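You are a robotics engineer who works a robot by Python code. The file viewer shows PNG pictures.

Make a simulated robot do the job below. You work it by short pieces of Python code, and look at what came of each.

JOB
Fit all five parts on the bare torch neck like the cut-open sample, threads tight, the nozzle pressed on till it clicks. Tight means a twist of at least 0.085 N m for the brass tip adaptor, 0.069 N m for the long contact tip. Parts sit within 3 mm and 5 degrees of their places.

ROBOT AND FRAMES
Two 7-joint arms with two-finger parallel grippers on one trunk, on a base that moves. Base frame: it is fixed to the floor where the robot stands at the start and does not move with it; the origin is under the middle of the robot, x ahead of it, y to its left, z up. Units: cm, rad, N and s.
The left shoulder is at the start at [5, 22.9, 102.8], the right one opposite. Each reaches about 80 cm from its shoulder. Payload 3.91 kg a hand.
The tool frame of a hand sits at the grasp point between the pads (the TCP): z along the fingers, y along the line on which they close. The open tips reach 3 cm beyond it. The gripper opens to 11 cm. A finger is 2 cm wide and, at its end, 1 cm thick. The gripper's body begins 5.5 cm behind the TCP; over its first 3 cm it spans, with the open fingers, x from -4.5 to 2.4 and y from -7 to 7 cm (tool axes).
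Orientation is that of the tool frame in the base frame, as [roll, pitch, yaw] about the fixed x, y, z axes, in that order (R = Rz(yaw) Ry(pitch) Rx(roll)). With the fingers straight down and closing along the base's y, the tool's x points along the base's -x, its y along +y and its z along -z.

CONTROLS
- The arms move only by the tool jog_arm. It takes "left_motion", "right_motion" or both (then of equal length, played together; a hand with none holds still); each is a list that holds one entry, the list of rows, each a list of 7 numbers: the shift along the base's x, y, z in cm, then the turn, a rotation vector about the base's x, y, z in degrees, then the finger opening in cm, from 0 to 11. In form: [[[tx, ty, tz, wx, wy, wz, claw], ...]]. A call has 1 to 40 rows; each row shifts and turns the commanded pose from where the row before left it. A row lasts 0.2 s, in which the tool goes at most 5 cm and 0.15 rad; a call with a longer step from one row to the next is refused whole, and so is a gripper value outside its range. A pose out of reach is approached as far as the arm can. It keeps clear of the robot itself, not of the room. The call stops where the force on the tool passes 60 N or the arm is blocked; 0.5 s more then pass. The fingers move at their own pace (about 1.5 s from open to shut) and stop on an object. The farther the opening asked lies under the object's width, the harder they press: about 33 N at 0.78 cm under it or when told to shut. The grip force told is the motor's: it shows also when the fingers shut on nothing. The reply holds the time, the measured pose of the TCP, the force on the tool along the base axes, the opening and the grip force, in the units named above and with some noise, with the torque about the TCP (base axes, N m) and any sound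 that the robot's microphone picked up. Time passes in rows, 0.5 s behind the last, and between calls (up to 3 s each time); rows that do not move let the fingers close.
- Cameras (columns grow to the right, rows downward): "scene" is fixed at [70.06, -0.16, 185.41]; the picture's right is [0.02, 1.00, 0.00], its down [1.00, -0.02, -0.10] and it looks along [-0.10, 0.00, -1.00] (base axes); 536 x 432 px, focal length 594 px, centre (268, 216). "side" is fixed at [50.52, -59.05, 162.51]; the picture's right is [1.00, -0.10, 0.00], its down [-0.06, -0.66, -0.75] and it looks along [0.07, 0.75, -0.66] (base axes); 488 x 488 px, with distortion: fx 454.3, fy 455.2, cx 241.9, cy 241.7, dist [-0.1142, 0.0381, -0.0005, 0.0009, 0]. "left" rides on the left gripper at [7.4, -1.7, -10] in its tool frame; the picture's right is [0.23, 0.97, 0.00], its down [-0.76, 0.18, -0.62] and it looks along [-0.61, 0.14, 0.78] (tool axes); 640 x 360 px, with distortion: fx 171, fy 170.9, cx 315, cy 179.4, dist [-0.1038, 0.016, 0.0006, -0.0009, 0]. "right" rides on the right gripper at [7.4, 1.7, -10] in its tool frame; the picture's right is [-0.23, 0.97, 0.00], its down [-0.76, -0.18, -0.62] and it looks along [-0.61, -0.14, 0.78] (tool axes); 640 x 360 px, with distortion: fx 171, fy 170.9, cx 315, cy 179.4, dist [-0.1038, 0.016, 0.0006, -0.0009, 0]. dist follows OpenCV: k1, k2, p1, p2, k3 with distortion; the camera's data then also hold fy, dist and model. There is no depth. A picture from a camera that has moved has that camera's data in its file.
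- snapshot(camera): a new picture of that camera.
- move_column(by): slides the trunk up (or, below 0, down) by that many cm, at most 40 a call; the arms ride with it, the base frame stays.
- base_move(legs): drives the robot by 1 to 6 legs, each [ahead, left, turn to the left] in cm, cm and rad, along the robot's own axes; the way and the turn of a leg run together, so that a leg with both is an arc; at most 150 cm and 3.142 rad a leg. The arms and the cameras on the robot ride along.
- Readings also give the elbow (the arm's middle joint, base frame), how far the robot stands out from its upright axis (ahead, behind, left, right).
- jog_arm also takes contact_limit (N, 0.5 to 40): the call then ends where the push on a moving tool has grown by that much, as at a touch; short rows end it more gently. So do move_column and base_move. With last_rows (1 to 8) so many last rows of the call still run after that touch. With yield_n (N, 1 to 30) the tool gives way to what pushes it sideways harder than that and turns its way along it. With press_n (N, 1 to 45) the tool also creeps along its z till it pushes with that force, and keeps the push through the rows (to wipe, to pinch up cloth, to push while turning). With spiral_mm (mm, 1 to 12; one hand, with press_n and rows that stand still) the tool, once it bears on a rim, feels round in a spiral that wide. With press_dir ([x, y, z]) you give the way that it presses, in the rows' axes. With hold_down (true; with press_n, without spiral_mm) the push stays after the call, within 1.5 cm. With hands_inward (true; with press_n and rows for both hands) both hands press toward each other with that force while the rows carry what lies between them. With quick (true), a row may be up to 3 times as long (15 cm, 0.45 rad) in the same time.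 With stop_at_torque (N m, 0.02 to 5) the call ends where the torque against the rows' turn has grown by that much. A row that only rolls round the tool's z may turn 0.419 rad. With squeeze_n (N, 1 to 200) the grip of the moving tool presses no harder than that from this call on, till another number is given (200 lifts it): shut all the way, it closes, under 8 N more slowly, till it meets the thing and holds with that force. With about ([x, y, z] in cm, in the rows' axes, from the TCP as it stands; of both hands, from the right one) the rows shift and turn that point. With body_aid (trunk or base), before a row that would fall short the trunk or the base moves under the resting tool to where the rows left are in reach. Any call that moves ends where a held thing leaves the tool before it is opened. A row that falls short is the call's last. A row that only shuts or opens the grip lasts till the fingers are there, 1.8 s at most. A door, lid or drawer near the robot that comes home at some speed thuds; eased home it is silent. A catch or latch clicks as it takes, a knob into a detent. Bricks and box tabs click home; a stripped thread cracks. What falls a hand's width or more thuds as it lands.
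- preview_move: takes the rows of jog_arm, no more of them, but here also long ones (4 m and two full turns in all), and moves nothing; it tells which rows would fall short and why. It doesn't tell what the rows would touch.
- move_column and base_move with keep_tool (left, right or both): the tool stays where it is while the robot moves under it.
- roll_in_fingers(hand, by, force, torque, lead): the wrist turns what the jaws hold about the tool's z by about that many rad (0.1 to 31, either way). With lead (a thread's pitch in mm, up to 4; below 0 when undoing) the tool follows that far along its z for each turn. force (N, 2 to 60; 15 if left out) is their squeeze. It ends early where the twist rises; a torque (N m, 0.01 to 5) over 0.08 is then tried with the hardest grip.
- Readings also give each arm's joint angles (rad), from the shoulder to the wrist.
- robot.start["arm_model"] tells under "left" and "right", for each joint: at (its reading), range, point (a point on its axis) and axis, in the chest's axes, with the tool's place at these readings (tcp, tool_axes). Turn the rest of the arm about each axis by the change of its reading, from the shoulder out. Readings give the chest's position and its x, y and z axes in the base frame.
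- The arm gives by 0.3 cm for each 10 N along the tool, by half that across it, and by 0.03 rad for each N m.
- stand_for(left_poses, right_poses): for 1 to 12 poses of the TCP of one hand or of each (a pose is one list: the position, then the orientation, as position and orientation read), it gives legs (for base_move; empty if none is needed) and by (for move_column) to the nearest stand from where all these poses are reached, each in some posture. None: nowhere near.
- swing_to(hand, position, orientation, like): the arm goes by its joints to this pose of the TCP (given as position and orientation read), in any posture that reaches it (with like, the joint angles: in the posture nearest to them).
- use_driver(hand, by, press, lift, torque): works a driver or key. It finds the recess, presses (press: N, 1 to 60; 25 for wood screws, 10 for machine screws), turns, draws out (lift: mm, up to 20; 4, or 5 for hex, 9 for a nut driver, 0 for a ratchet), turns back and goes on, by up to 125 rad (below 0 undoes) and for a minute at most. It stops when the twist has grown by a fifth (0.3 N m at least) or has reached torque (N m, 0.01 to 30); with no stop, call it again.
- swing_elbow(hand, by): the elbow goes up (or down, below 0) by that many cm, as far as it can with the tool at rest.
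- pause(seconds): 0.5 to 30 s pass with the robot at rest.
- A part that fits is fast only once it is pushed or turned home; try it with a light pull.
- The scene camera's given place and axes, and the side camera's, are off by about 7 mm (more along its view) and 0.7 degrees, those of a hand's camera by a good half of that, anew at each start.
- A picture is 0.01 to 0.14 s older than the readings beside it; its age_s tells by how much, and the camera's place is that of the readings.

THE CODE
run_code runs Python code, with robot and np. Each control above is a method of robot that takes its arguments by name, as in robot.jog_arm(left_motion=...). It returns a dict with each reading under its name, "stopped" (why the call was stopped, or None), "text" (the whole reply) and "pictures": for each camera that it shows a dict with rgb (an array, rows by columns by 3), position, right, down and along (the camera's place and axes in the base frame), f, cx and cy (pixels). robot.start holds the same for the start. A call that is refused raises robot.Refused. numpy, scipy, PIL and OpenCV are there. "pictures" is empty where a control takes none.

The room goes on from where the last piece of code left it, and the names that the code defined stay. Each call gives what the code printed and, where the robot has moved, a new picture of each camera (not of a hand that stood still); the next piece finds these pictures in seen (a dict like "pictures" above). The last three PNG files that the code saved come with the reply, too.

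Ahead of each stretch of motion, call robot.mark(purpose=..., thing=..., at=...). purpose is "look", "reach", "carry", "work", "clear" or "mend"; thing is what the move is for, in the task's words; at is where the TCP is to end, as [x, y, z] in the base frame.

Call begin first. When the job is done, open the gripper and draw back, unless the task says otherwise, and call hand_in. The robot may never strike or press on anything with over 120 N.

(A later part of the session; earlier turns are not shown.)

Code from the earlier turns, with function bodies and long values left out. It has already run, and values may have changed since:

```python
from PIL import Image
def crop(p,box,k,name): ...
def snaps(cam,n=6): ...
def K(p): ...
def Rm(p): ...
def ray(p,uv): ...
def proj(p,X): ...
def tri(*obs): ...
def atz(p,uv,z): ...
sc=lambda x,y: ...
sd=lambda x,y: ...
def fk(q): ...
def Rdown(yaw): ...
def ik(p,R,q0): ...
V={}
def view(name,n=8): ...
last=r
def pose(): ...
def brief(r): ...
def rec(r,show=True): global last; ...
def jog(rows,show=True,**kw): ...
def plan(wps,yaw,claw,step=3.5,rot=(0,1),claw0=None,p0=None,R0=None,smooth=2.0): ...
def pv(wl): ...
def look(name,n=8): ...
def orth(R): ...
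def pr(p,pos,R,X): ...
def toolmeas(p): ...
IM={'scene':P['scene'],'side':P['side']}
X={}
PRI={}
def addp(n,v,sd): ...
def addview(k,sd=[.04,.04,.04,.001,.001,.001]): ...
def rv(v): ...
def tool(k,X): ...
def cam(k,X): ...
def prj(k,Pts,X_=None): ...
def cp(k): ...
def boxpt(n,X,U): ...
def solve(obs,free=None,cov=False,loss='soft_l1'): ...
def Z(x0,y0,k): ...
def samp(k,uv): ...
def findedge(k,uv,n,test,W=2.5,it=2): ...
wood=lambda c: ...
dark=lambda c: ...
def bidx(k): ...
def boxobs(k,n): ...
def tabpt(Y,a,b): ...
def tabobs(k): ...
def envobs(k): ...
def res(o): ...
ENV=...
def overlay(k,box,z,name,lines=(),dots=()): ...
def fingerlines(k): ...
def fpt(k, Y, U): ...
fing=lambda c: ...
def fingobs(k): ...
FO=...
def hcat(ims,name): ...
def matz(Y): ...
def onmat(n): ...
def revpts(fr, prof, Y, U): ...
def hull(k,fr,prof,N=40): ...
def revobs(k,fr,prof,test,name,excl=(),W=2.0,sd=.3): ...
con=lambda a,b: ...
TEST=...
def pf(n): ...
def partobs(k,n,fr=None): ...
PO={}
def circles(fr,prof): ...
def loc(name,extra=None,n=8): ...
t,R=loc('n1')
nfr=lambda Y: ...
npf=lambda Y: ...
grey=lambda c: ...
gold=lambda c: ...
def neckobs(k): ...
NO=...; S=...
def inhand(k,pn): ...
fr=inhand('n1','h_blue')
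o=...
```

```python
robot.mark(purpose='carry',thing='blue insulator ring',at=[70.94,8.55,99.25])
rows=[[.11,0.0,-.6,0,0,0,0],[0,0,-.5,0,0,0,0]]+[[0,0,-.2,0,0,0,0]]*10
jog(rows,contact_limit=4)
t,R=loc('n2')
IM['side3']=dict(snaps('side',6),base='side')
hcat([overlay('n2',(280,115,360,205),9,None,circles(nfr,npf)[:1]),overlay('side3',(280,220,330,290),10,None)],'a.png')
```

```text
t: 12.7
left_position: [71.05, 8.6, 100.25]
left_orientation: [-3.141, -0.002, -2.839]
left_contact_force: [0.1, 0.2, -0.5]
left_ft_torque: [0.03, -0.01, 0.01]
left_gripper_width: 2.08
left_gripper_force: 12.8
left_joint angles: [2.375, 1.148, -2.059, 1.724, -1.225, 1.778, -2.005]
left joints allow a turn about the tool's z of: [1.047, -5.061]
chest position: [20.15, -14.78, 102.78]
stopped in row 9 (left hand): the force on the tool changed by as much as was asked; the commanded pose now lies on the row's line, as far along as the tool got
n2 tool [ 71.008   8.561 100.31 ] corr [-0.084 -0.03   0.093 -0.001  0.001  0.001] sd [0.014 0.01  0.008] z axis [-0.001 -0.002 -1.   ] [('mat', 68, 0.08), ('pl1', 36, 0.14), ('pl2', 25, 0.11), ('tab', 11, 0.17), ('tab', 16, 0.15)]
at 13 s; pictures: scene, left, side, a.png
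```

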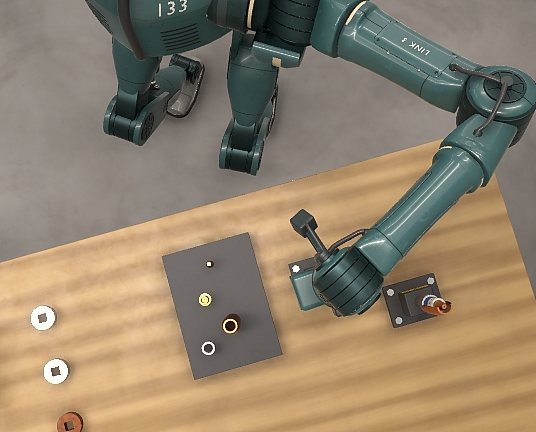

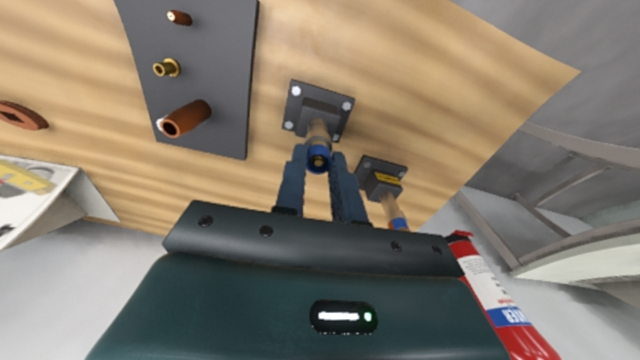

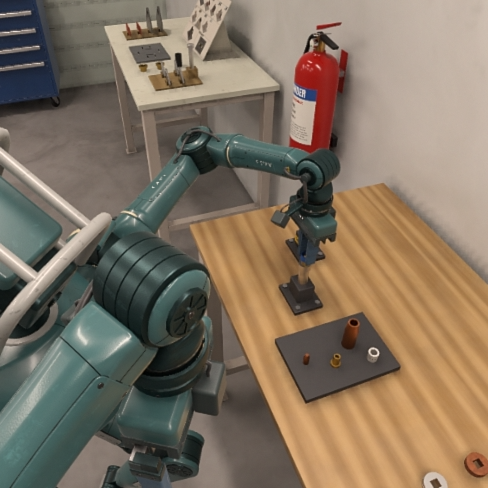

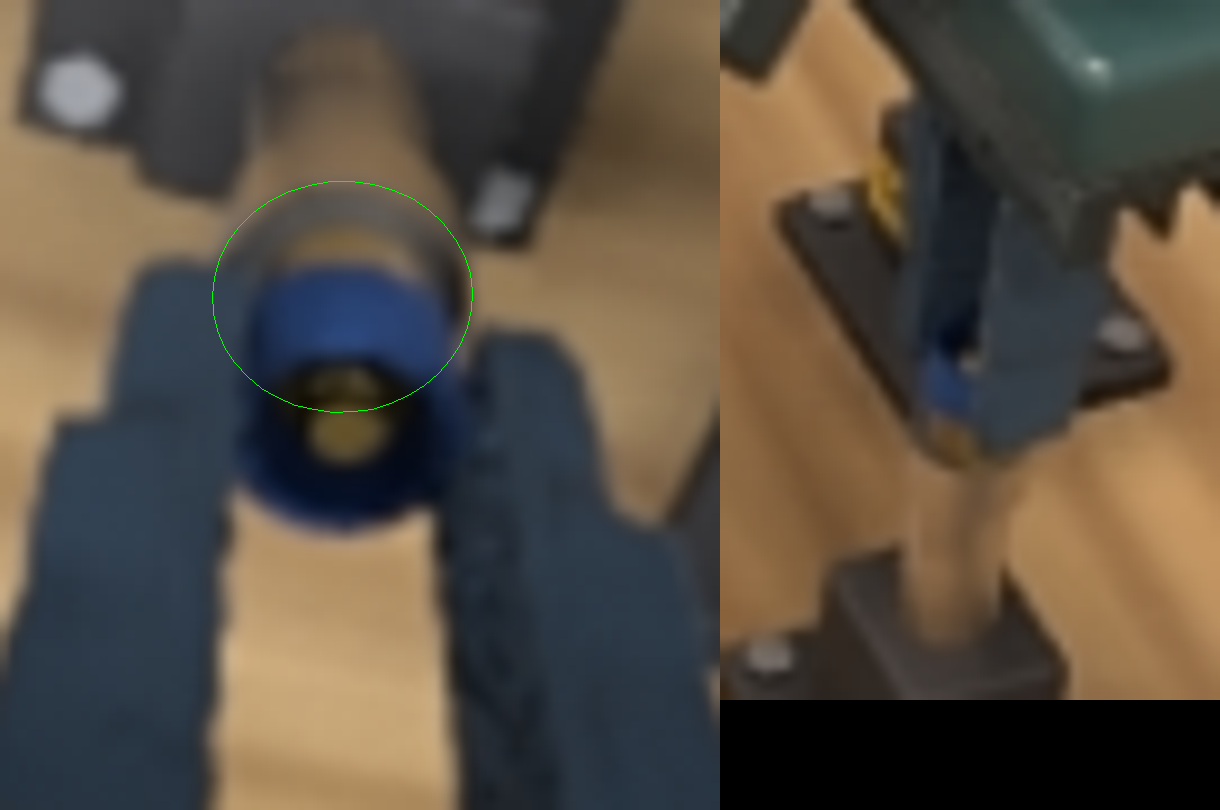

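```python
for it in range(2):
    o2=revobs('n2',nfr,lambda Y:[(Y['s_neck'][0],Y['s_neck'][1])],lambda a,b:(abs(a[:,0]-a[:,2])<.3*a[:,0])&(b[:,0]-b[:,2]>25)&con(a,b),'flange')
    solve(ENV['n2']+o2,['c_n2'])
print(tool('n2',X)[0],res(o2[0]))
addp('h_blue2',[.07,0,3.3,0,0],[.1,.05,.1,.01,.1])
fr=inhand('n2','h_blue2')
for it in range(2):
    o=revobs('n2',fr,pf('blue'),lambda a,b:(a[:,2]-a[:,0]>20)&(b[:,0]>b[:,2]),'blue');S,e=solve(o,['h_blue2'])
print(X['h_blue2'],S,fr(X)[0])
g=lambda k:Image.fromarray((255*(np.clip(IM[k]['rgb'],0,255)/255)**.6).astype(np.uint8)).crop((298,130,338,180)).resize((720,900),Image.BICUBIC)
hcat([g('n1'),g('n2')],'a.png')
overlay('n2',(298,130,338,180),18,'b.png',circles(nfr,npf)+circles(fr,pf('blue')),[q['uv'] for q in o+o2])
```

```text
[ 70.971   8.551 100.308] [-0.23   0.096  0.458  0.588  0.13   0.142 -0.04   0.299  0.282  0.17   0.464  0.605  0.255  0.154  0.312  0.298]
[-0.094  0.028  3.37  -0.007 -0.212] {'h_blue2': array([0.036, 0.019, 0.081, 0.01 , 0.031])} [71.054  8.602 96.938]
at 13 s; pictures: a.png, b.png
```

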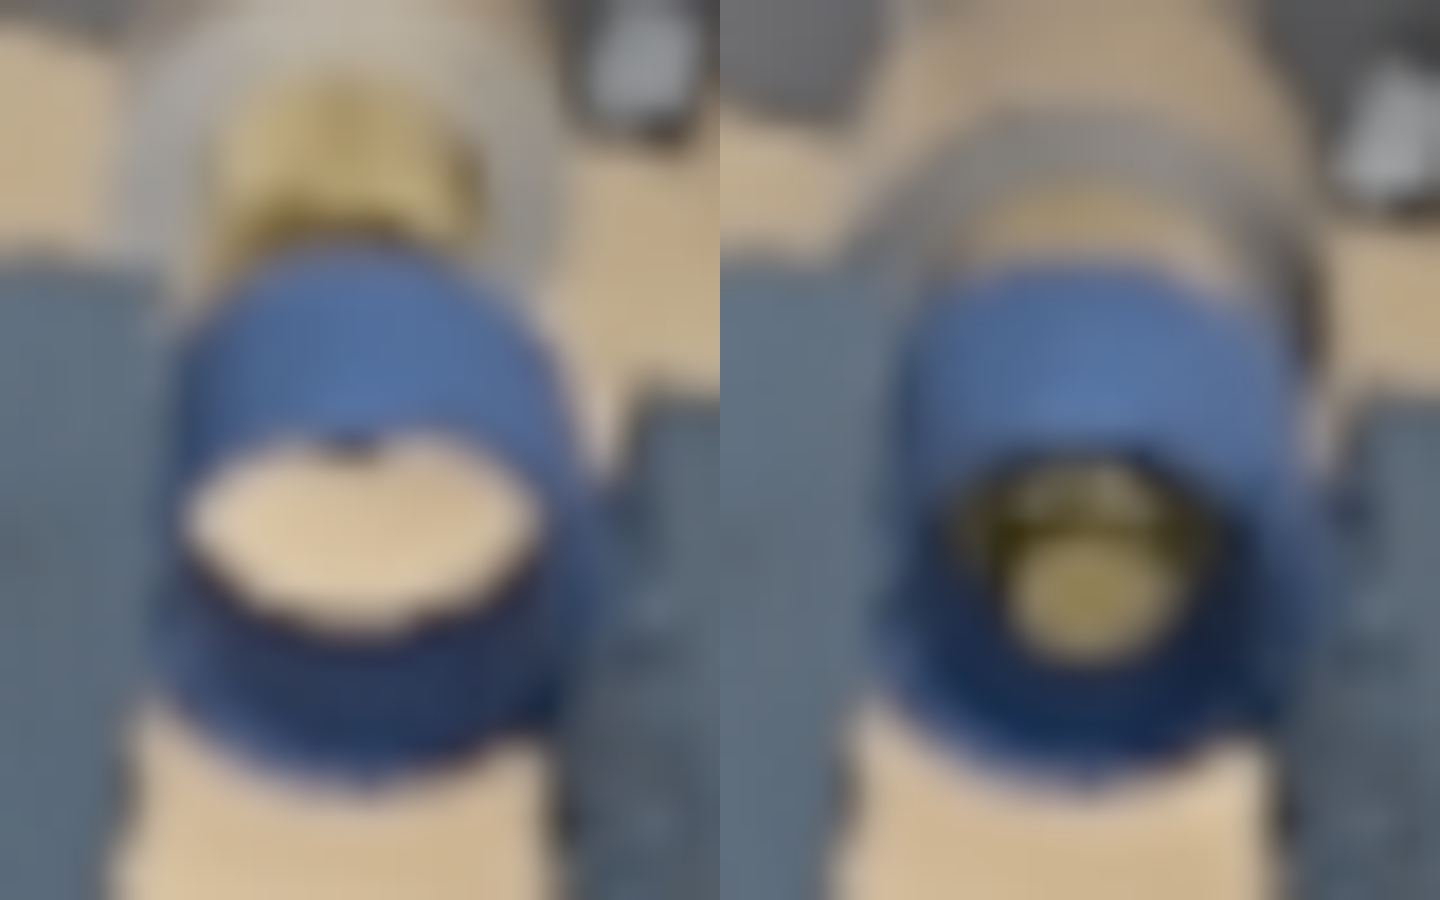

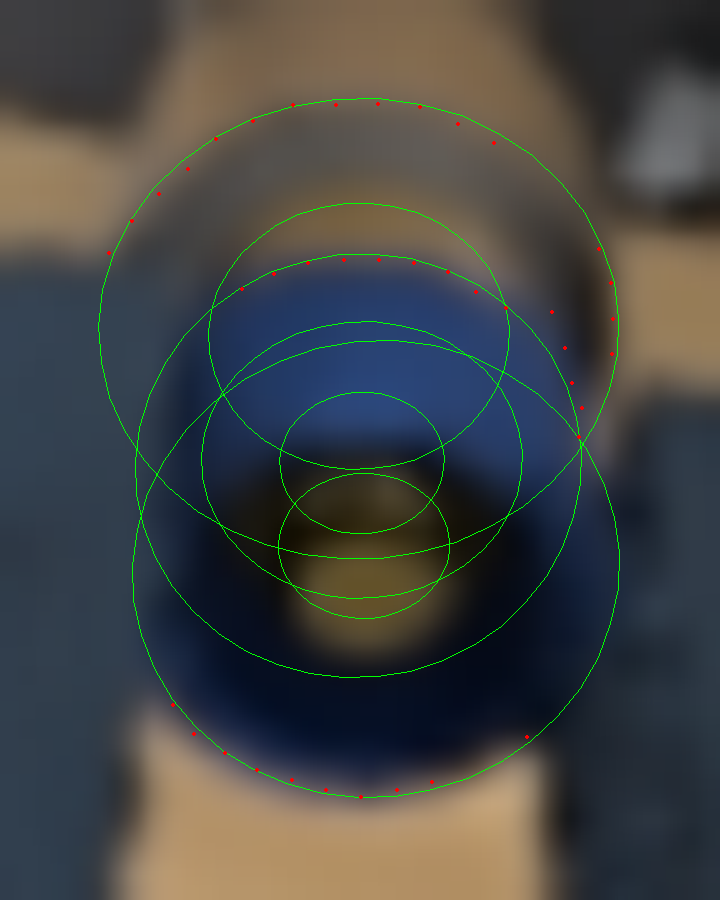

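```python
z18=Z(298,130,18)
print(tri((cp('n2'),z18(368,598)),(cp('scene'),(327.45,277.6))))
print(atz(cp('side'),(305.7,255.0),98.3))
npf2=lambda Y:[(95.95,1.35),(95.95,.75),(97.45,.75),(97.45,.4),(98.35,.4)]
hcat([overlay('side',(295,250,317,274),22,None),overlay('side',(295,250,317,274),22,None,circles(nfr,npf2)),overlay('stand',(418,124,440,148),22,None)],'a.png')
hcat([overlay('start',(274,190,296,214),22,None),overlay('start',(274,190,296,214),22,None,circles(nfr,npf2)),overlay('stand',(418,124,440,148),22,None,circles(nfr,npf2))],'b.png')
sfr=lambda Y:(np.r_[Y['pl2'][:2],0],np.eye(3))
spf=lambda Y:[(95.95,1.1),(97.4,1.1),(97.9,1.0),(100,1.0),(102.6,.35)]
hcat([overlay('n1',(370,190,420,240),12,None),overlay('n1',(370,190,420,240),12,None,circles(sfr,spf)),overlay('side',(300,187,322,224),16,None,circles(sfr,spf))],'c.png')
```

```text
(array([70.901,  8.527, 98.33 ]), [0.009, 0.009])
[70.865  8.312 98.3  ]
at 13 s; pictures: a.png, b.png, c.png
```

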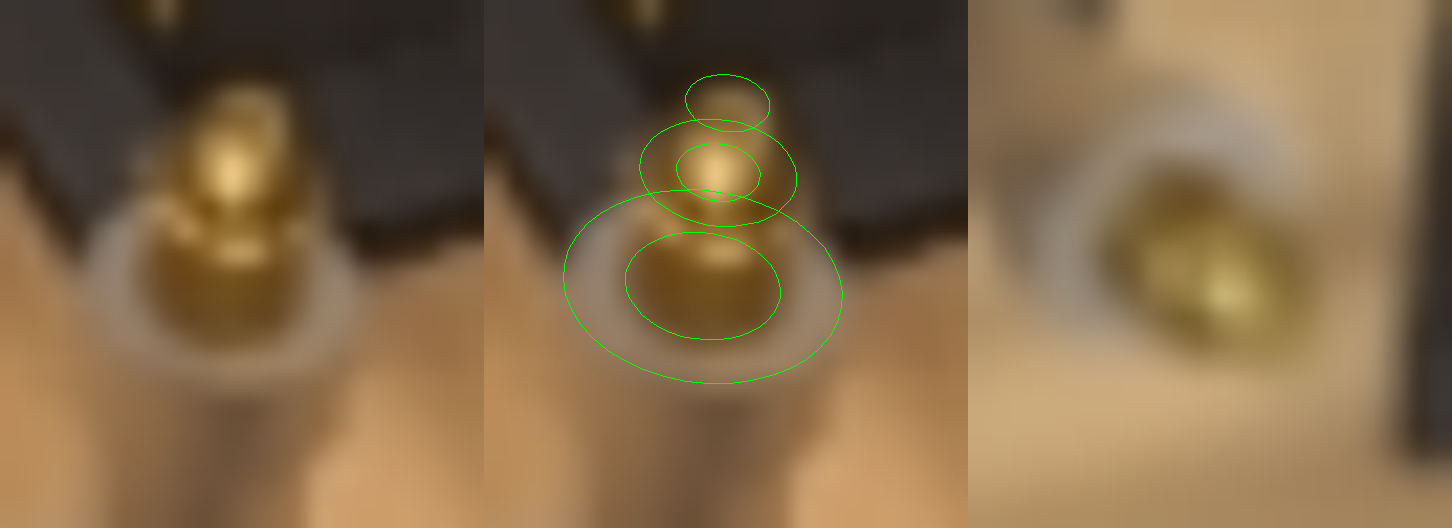

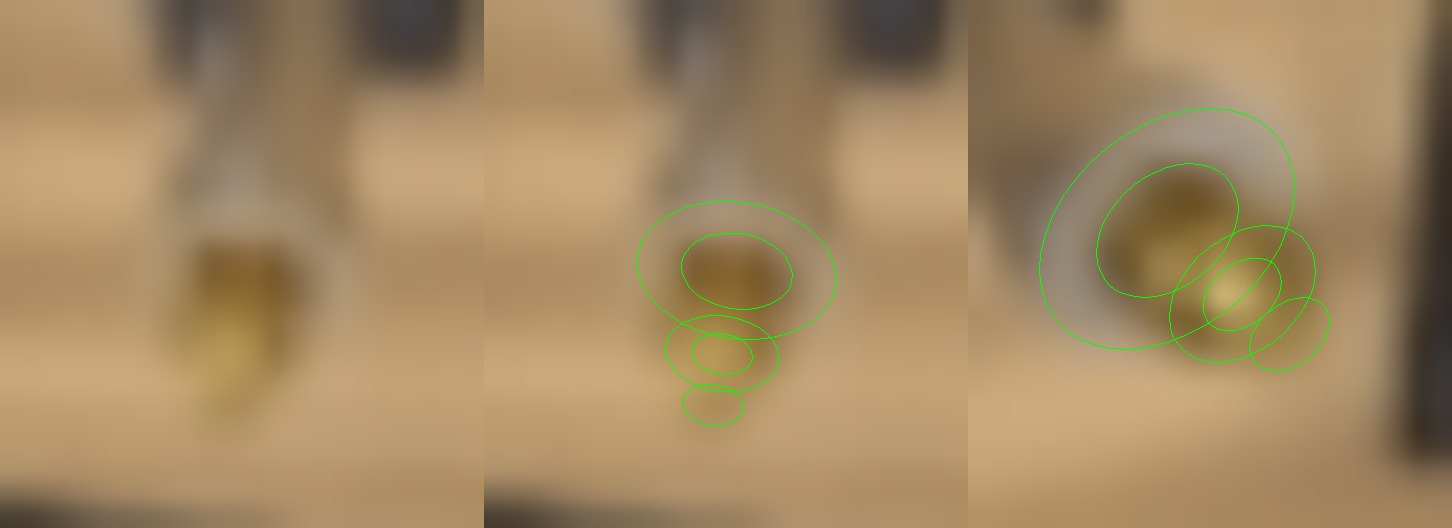

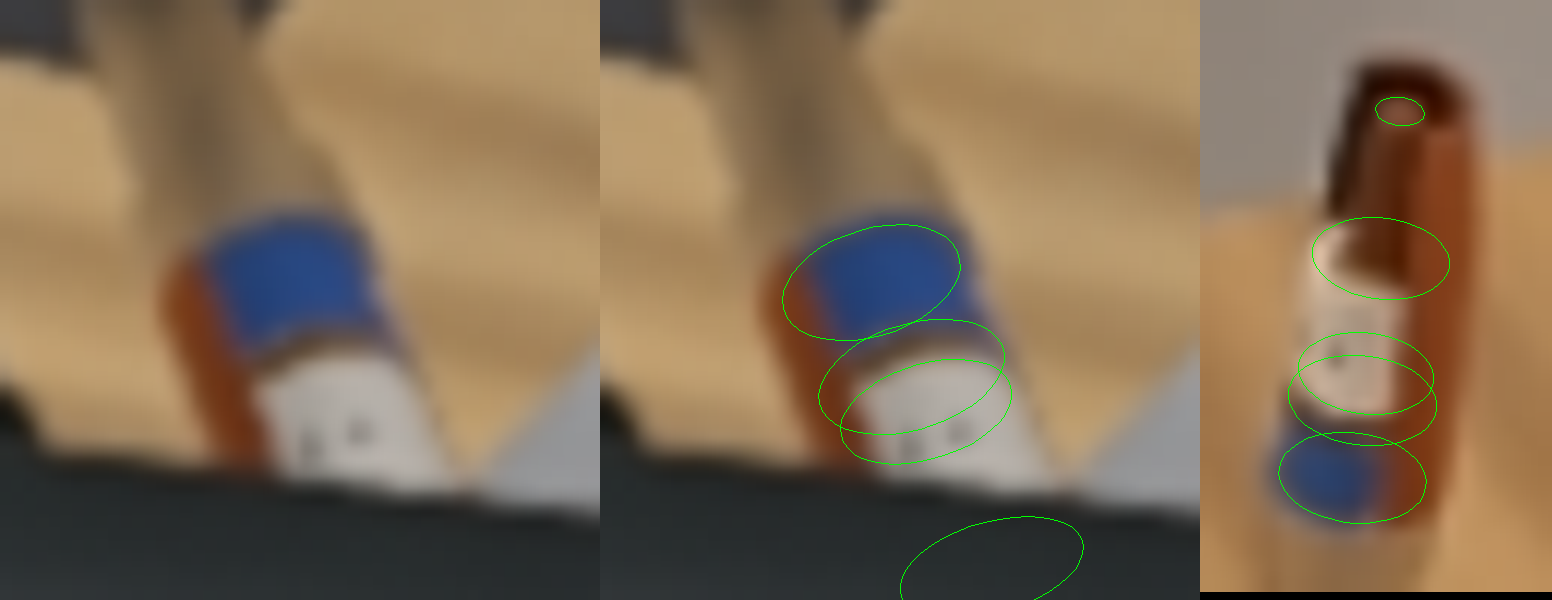

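```python
robot.mark(purpose='work',thing='blue insulator ring',at=[70.96,8.55,99.25])
jog([[0,0,0,0,0,0,0]]*4,press_n=10,spiral_mm=2,squeeze_n=25)
t,R=loc('n3')
IM['side3']=dict(snaps('side',6),base='side')
hcat([overlay('n3',(280,115,360,205),9,None,circles(nfr,npf)[:1]),overlay('side3',(280,220,330,290),10,None)],'a.png')
```

```text
t: 19.1
left_position: [71.21, 8.48, 99.28]
left_orientation: [3.135, -0.008, -2.842]
left_contact_force: [-3.1, 0.5, 0.7]
left_mean force: [1.1, 0.54, 6.43]
left_ft_torque: [0.04, 0.06, -0.03]
left_gripper_width: 2.06
left_gripper_force: 25.3
left_joint angles: [2.337, 1.157, -2.047, 1.733, -1.241, 1.768, -2.007]
left joints allow a turn about the tool's z of: [0.873, -5.061]
the left tool went since the first touch: [0.11, -0.03, 0.01]
chest position: [20.12, -14.78, 102.76]
stopped in row 4 (left hand): it sank and bears again, or is held from two sides; the commanded pose is now the measured one
n3 tool [71.076  8.539 99.13 ] corr [-0.08   0.048 -0.055 -0.     0.002  0.001] sd [0.013 0.01  0.008] z axis [-0.011  0.004 -1.   ] [('mat', 67, 0.09), ('pl1', 35, 0.14), ('pl2', 23, 0.12), ('tab', 10, 0.16), ('tab', 15, 0.06)]
at 19 s; pictures: scene, left, side, a.png
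```

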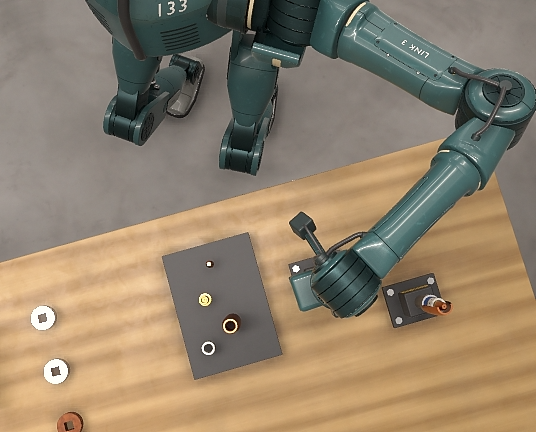

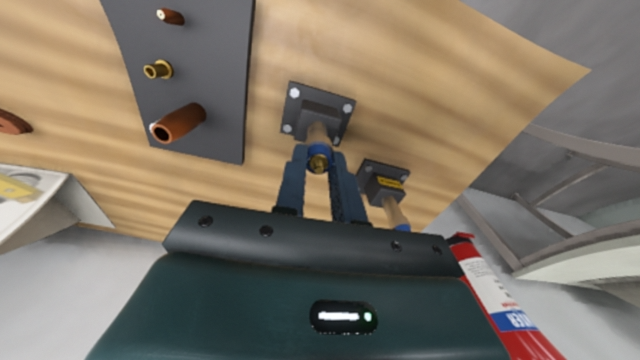

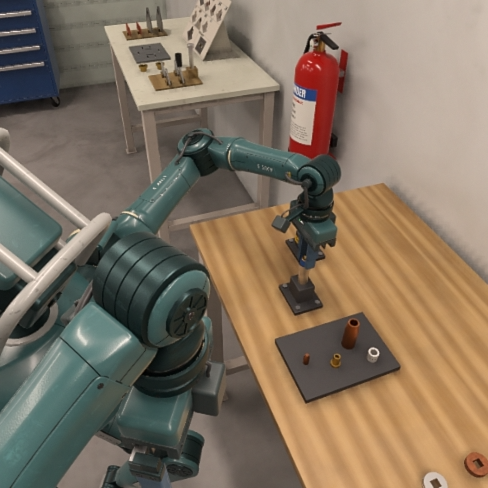

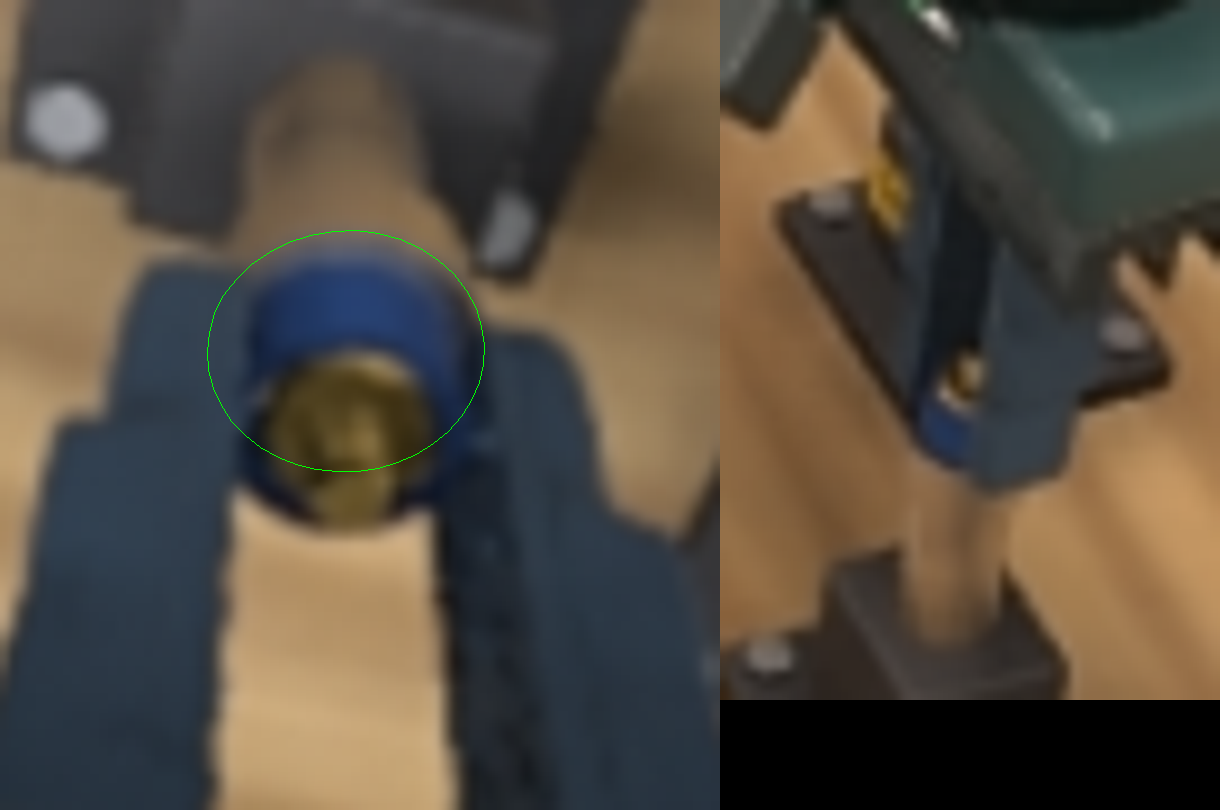

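```python
robot.mark(purpose='clear',thing='blue insulator ring',at=[70.95,8.5,102.6])
jog([[0,0,0,0,0,0,3.2]]+plan([[70.95,8.5,102.6]],0.3,3.2,p0=t,R0=R,step=2))
t,R=loc('n4')
IM['side3']=dict(snaps('side',6),base='side')
npf2=lambda Y:[(95.95,1.35),(95.95,1.11),(97.4,1.11),(98.3,.4)]
hcat([overlay('n4',(295,118,345,168),12,None),overlay('n4',(295,118,345,168),12,None,circles(nfr,npf2)),overlay('side3',(292,240,322,280),12,None)],'a.png')
```

```text
t: 20.4
left_position: [71.14, 8.46, 102.51]
left_orientation: [3.139, -0.002, -2.842]
left_contact_force: [0.2, -0.2, -0.2]
left_ft_torque: [0.01, 0.01, 0.0]
left_gripper_width: 3.24
left_gripper_force: 0.0
left_joint angles: [2.37, 1.121, -2.002, 1.674, -1.21, 1.84, -2.016]
left joints allow a turn about the tool's z of: [0.873, -5.061]
chest position: [20.14, -14.78, 102.78]
n4 tool [ 71.135   8.45  102.604] corr [-0.007  0.03   0.085  0.     0.     0.001] sd [0.016 0.012 0.009] z axis [-0.002  0.003 -1.   ] [('mat', 69, 0.07), ('pl1', 38, 0.14), ('pl2', 20, 0.14), ('tab', 11, 0.14), ('tab', 17, 0.11)]
at 20 s; pictures: scene, left, side, a.png
```

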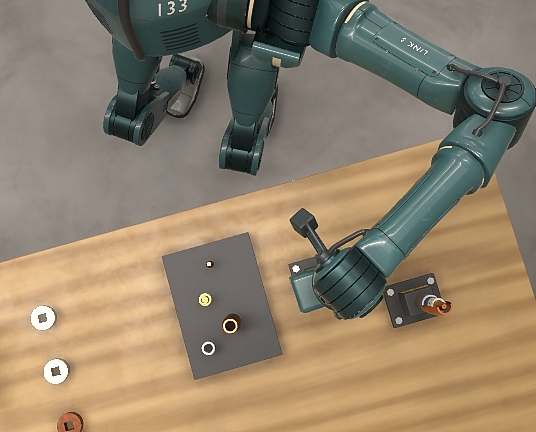

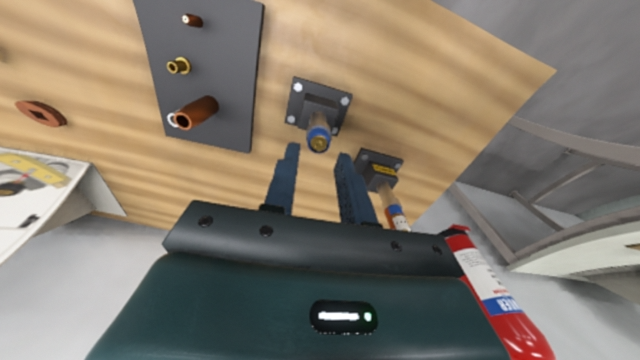

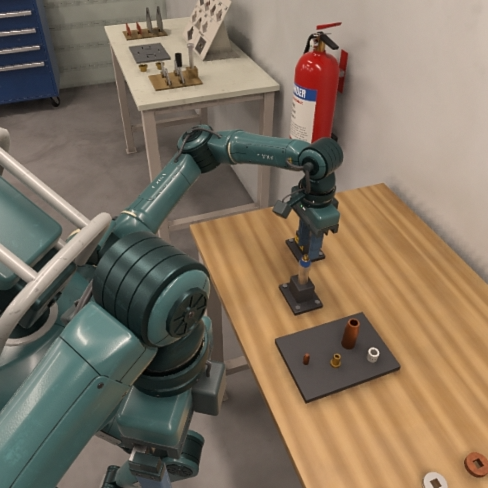

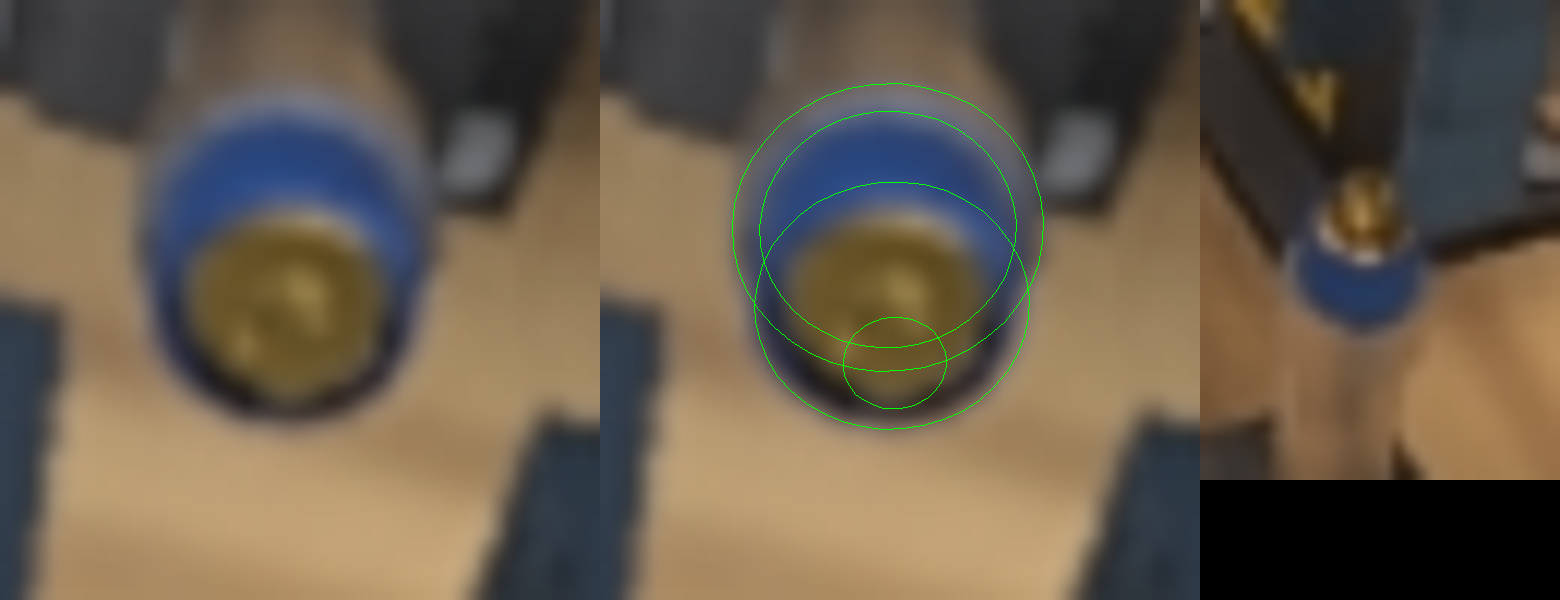

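```python
for n in ['white','tip','noz']:
    for it in range(2):
        PO[n]=sum([partobs(k,n) for k in ['scene','side','stand','v2','v3']+(['n1','n3','n4'] if n!='white' else [])],[])
        S,e=solve(PO[n],['p_'+n,'s_'+n])
    print(n,X['p_'+n],X['s_'+n])
robot.mark(purpose='reach',thing='brass tip adaptor',at=[74.22,-10.54,90.2])
jog(plan([[74.0,-9.5,100.5],[74.22,-10.54,92.5]],1.0,2.8,p0=t,R0=R,rot=(0,.8),smooth=3,step=4.5))
t,R=loc('b1')
X['s_brass'][2]=.45;PRI['s_brass']=(np.array([2.68,.65,.45,1.0]),np.array([.1,.05,.05,.05]))
TEST['brass']=lambda a,b:(a[:,0]-a[:,2]>8)&dark(b)&con(a,b)
for it in range(3):
    PO['brass']=sum([partobs(k,'brass') for k in ['scene','side','v2','v3','n1','n3','n4','b1']],[]);S,e=solve(PO['brass'],['p_brass','s_brass'])
print(X['p_brass'],X['s_brass'],[(o['k'],len(o['uv']),round(float(np.median(abs(res(o)))),2)) for o in PO['brass']])
def around(k,Pt,h,z,L=(),D=()):
    u,v=np.round(prj(k,Pt)[0]).astype(int);return overlay(k,(u-h,v-h,u+h,v+h),z,None,L,D)
L=circles(onmat('brass'),pf('brass'))+circles(onmat('brass'),pf('brassf'));c=np.r_[X['p_brass'],87.5]
hcat([around('b1',c,20,12),around('b1',c,20,12,L),around('n3',c,20,12,L)],'a.png')
```

```text
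white [ 81.978 -10.007] [2.101 1.024 0.75 ]
tip [68.454 -9.686] [2.658 0.571 1.857 0.314]
noz [78.028 -6.125] [6.573 1.373 4.648 1.088 0.8  ]
t: 22.6
left_position: [74.25, -10.61, 92.36]
left_orientation: [-3.138, -0.001, -2.142]
left_contact_force: [-0.4, -0.8, 0.1]
left_ft_torque: [0.02, 0.02, -0.02]
left_gripper_width: 2.85
left_gripper_force: 0.0
left_joint angles: [2.108, 0.627, -2.091, 1.562, -1.136, 1.403, -1.059]
left joints allow a turn about the tool's z of: [1.92, -4.189]
chest position: [20.31, -14.74, 102.94]
b1 tool [ 74.208 -10.52   92.302] corr [-0.051  0.03   0.006 -0.001  0.     0.001] sd [0.009 0.008 0.009] z axis [ 0.004 -0.004 -1.   ] [('mat', 71, 0.07), ('pl1', 7, 0.29), ('tab', 18, 0.15)]
[ 74.236 -10.565] [2.659 0.66  0.713 0.95 ] [('scene', 7, 0.21), ('side', 12, 0.22), ('side', 2, 0.13), ('v2', 24, 0.22), ('v2', 28, 0.6), ('v3', 27, 0.29), ('v3', 33, 0.28), ('n1', 23, 0.12), ('n1', 28, 0.69), ('n3', 26, 0.12), ('n3', 29, 0.31), ('n4', 24, 0.16), ('n4', 22, 0.62), ('b1', 23, 0.18), ('b1', 29, 0.68)]
at 23 s; pictures: scene, left, side, a.png
```

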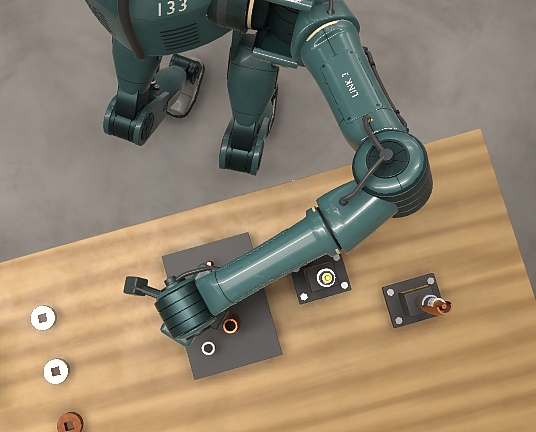

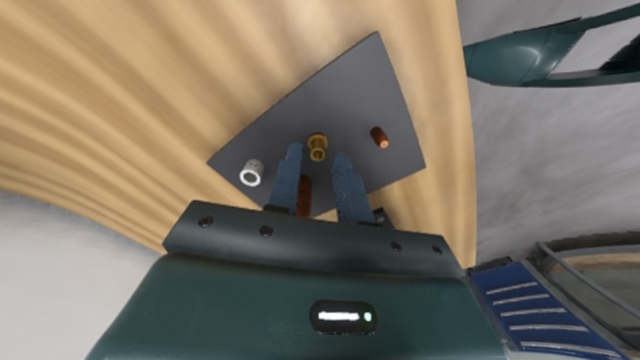

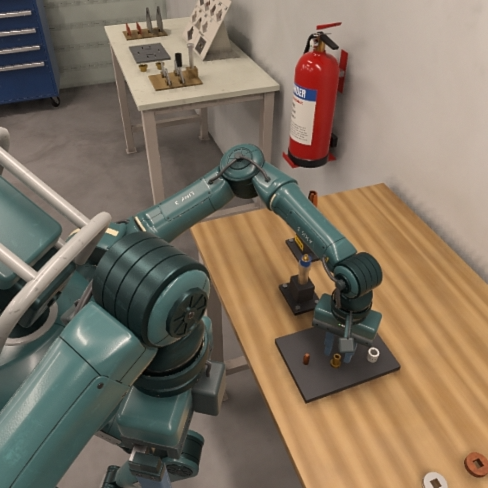

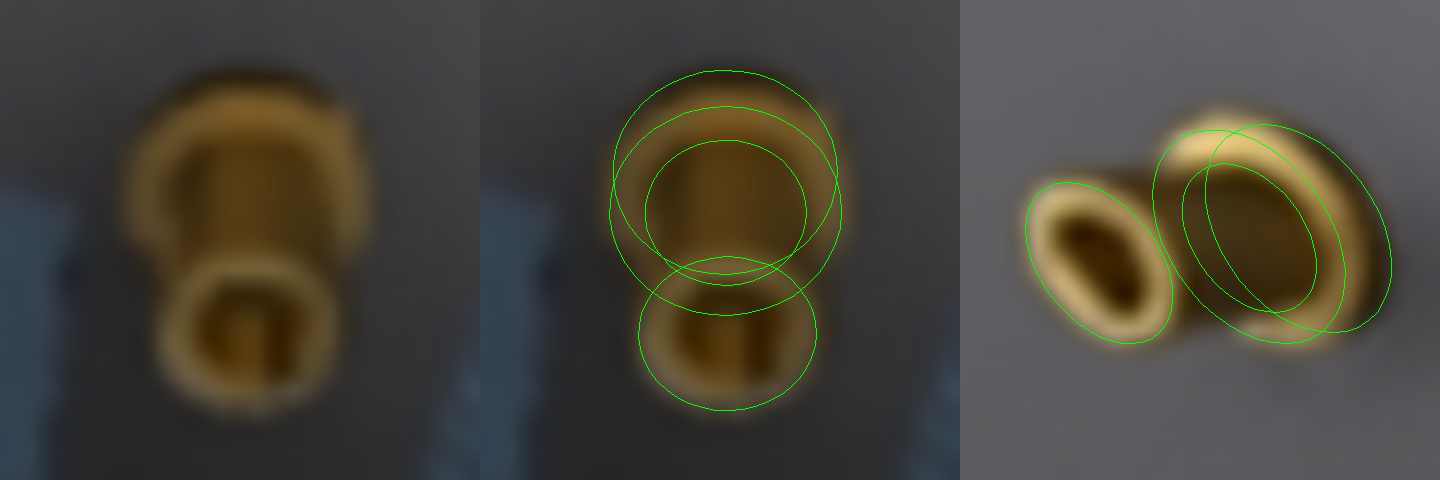

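```python
X['s_brass'][2:]=[.42,1.0]
jog(plan([[*X['p_brass'],90.1]],1.0,2.4,p0=t,R0=R,step=1.2))
t,R=loc('b2',lambda k:partobs(k,'brass')[:1])
print(R.T@(np.r_[X['p_brass'],matz(X)]-t))
L=circles(onmat('brass'),pf('brass'))+circles(onmat('brass'),pf('brassf'))
hcat([around('b2',c,30,12),around('b2',c,30,12,L+fingerlines('b2'))],'a.png')
```

```text
t: 23.6
left_position: [74.27, -10.54, 90.15]
left_orientation: [-3.141, 0.006, -2.144]
left_contact_force: [0.1, -0.4, 0.7]
left_ft_torque: [0.05, 0.02, -0.01]
left_gripper_width: 2.35
left_gripper_force: 0.2
left_joint angles: [2.07, 0.625, -2.103, 1.574, -1.168, 1.367, -1.045]
left joints allow a turn about the tool's z of: [1.92, -4.189]
chest position: [20.31, -14.74, 102.94]
b2 tool [ 74.262 -10.549  90.102] corr [ 0.062  0.086 -0.023 -0.003  0.002  0.001] sd [0.006 0.006 0.008] z axis [ 0.003  0.003 -1.   ] [('mat', 64, 0.09), ('pl1', 2, 0.42), ('tab', 16, 0.19), ('brass', 27, 0.41)]
[0.042 0.018 3.84 ]
at 24 s; pictures: scene, left, side, a.png
```

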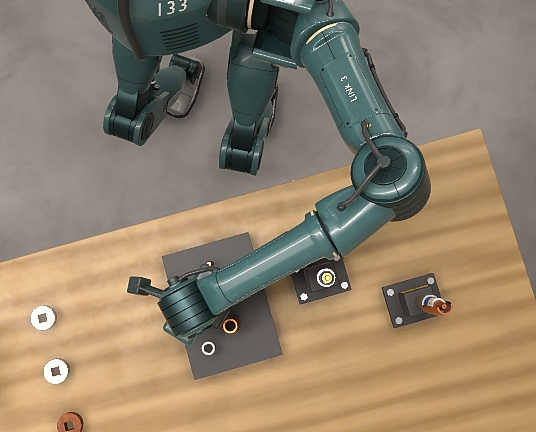

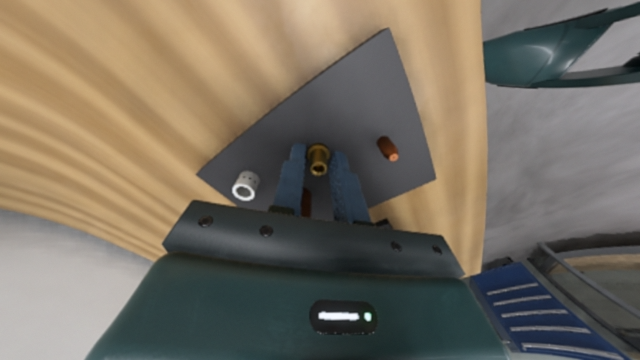

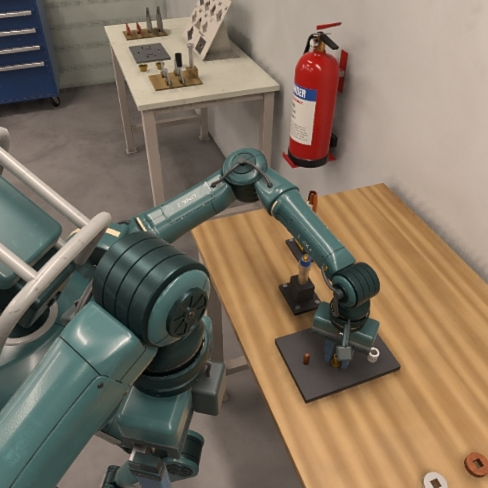

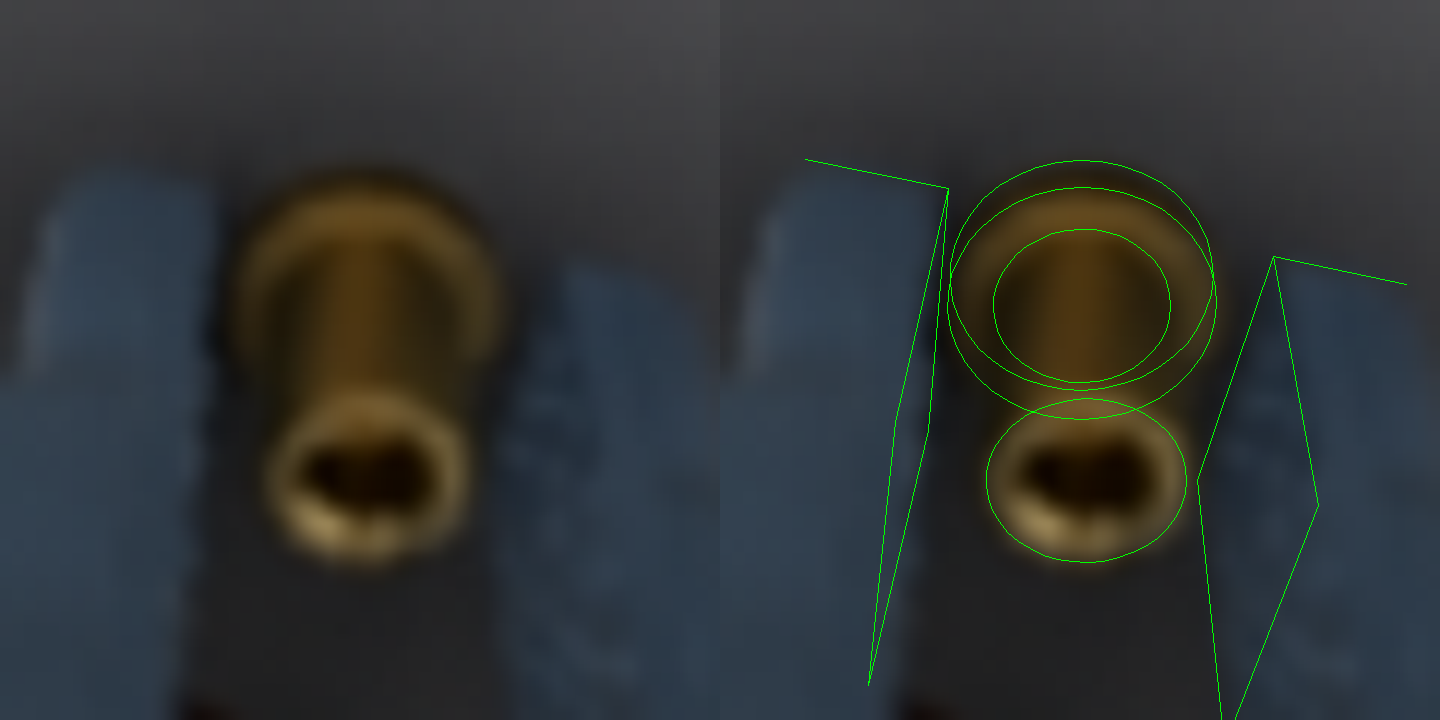

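```python
jog([[0,0,0,0,0,0,0]],squeeze_n=25)
assert 1.0<last['left_gripper_width']<1.5
robot.mark(purpose='carry',thing='brass tip adaptor',at=[70.9,8.55,102.9])
jog(plan([[74.1,-10.2,99],[71.6,4.5,104.2],[70.9,8.55,102.9]],1.0,0,p0=t,R0=R,smooth=3,step=4))
t,R=loc('n5')
IM['side3']=dict(snaps('side',6),base='side')
addp('h_brass',[.03,0,3.84,0,0],[.1,.05,.04,.005,.03])
fr=inhand('n5','h_brass')
L=circles(nfr,npf2)+circles(fr,pf('brass'))+circles(fr,pf('brassf'))
hcat([overlay('n5',(295,118,345,183),12,None),overlay('n5',(295,118,345,183),12,None,L),overlay('side3',(292,235,322,280),12,None)],'a.png')
print(fr(X)[0])
```

```text
t: 24.4
left_position: [74.28, -10.54, 90.16]
left_orientation: [-3.141, 0.007, -2.142]
left_contact_force: [-0.5, 0.1, -0.8]
left_mean force: [0.33, 0.15, 0.07]
left_ft_torque: [0.03, 0.04, 0.0]
left_gripper_width: 1.35
left_gripper_force: 20.6
left_joint angles: [2.07, 0.623, -2.103, 1.574, -1.168, 1.367, -1.045]
left joints allow a turn about the tool's z of: [1.92, -4.189]
chest position: [20.31, -14.75, 102.94]
t: 26.8
left_position: [70.8, 8.54, 102.86]
left_orientation: [3.139, 0.0, -2.144]
left_contact_force: [0.2, -0.2, 0.6]
left_ft_torque: [0.01, -0.02, -0.03]
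left_gripper_width: 1.34
left_gripper_force: 20.4
left_joint angles: [2.44, 1.112, -2.082, 1.682, -1.18, 1.819, -1.323]
left joints allow a turn about the tool's z of: [1.745, -4.363]
chest position: [20.31, -14.74, 102.91]
n5 tool [ 70.832   8.414 103.003] corr [ 0.009 -0.078  0.095 -0.002 -0.001 -0.   ] sd [0.018 0.015 0.018] z axis [-0.002  0.    -1.   ] [('mat', 48, 0.09), ('pl1', 38, 0.18), ('tab', 18, 0.05), ('tab', 8, 0.08)]
[70.807  8.389 99.163]
at 27 s; pictures: scene, left, side, a.png
```

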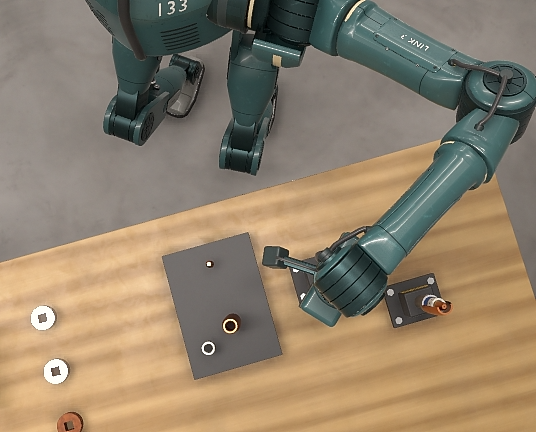

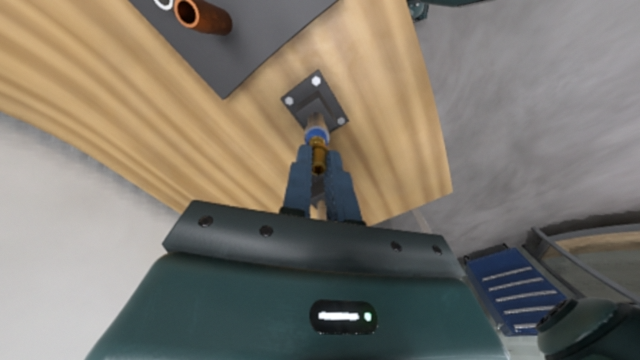

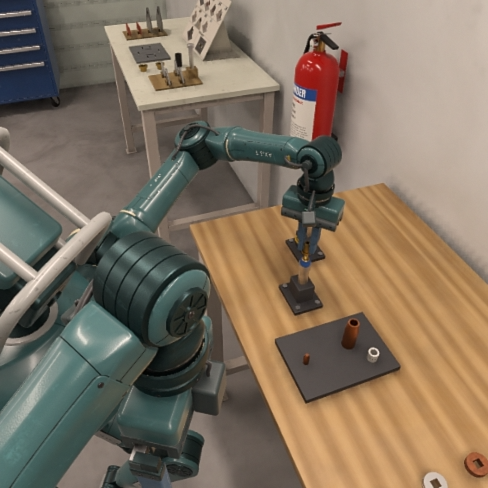

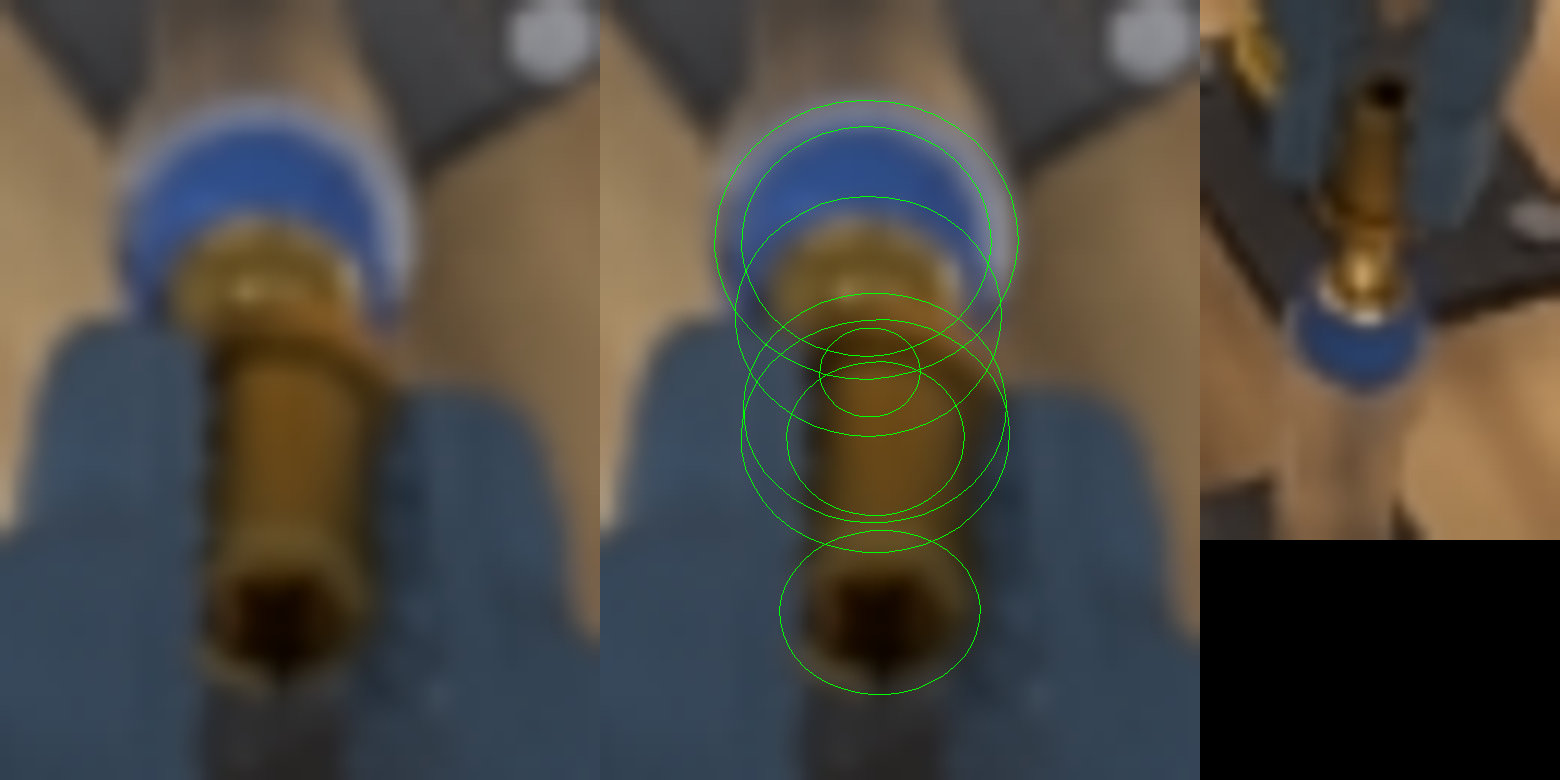

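```python
import time
addp('ring',[70.88,8.51],.1)
rfr=lambda Y:(np.r_[Y['ring'],Y['s_neck'][0]],np.eye(3))
def ringobs(k,excl=()): return revobs(k,rfr,pf('blue'),lambda a,b:(a[:,2]-a[:,0]>-3)&(b[:,2]-b[:,0]<15)&(b[:,0]>90)&con(a,b),'ring',excl)
NO=sum([neckobs(k) for k in ['scene','side','stand','n1']],[])+o2
RO=ringobs('n4')+ringobs('n5',[hull('n5',fr,pf('brassf'))[1]])
def full(extra=[]):
    t0=time.time()
    S,e=solve(sum(ENV.values(),[])+sum(FO.values(),[])+NO+RO+extra+[lambda Y:(Y['neck']-Y['pl1'][:2])/.03,lambda Y:(Y['neck']-Y['ring'])/.04],[n for n in X if not n.startswith(('p_','s_','h_')) or n=='s_neck'])
    print(e,time.time()-t0)
    for n in S:print(n,X[n])
full()
print(fr(X)[0],tool('n5',X))
L=circles(nfr,npf2)+circles(fr,pf('brass'))+circles(fr,pf('brassf'))
hcat([overlay('n5',(295,118,345,183),12,None,L,[o['uv'] for o in RO[1:]]),overlay('side3',(292,235,322,280),16,None,L)],'a.png')
```

```text
0.6825135056040555 10.836485624313354
hc [ 0.21  -0.271  0.16  -0.002 -0.006  0.001]
c_scene [-0.363 -0.334 -0.032  0.004 -0.004 -0.001]
c_side [ 0.048 -0.414  0.262  0.002 -0.007  0.002]
c_start [ 0.037  0.053  0.065  0.002 -0.001 -0.001]
c_stand [ 0.074  0.034 -0.078 -0.001 -0.001  0.001]
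c_v1 [ 0.034 -0.016 -0.036 -0.    -0.001 -0.001]
c_v2 [-0.03  -0.121 -0.017  0.    -0.    -0.002]
tz [84.958]
mat [75.202 -7.954  0.254 21.049 15.002  1.303]
pl1 [70.923  8.472  0.255  6.999  8.995  0.957]
pl2 [75.147 24.041  0.255  6.984  8.965  0.912]
tab [46.02  36.978  0.255]
bias [-0.123  0.025 -0.203  0.401]
fg [ 0.975  2.996  0.07  -0.005]
c_v3 [-0.022 -0.05   0.025 -0.001 -0.     0.001]
c_n1 [ 0.002  0.093 -0.019 -0.     0.001  0.   ]
neck [70.917  8.496]
s_neck [95.943  1.338 97.199  0.787 97.95   0.4  ]
c_n2 [-0.075 -0.041  0.065 -0.    -0.001  0.001]
c_n3 [-0.056  0.042 -0.082  0.     0.001  0.001]
c_n4 [ 0.021  0.027  0.062  0.001 -0.     0.   ]
c_b1 [-0.057  0.008 -0.002 -0.001 -0.     0.001]
c_b2 [ 0.03   0.053 -0.059 -0.002 -0.     0.001]
c_n5 [ 0.019 -0.073  0.074 -0.001 -0.001 -0.001]
ring [70.968  8.484]
[70.817  8.395 99.142] (array([ 70.841,   8.418, 102.982]), array([[-0.542, -0.84 , -0.002],
       [-0.84 ,  0.542,  0.001],
       [ 0.001,  0.002, -1.   ]]))
at 27 s; pictures: a.png
```

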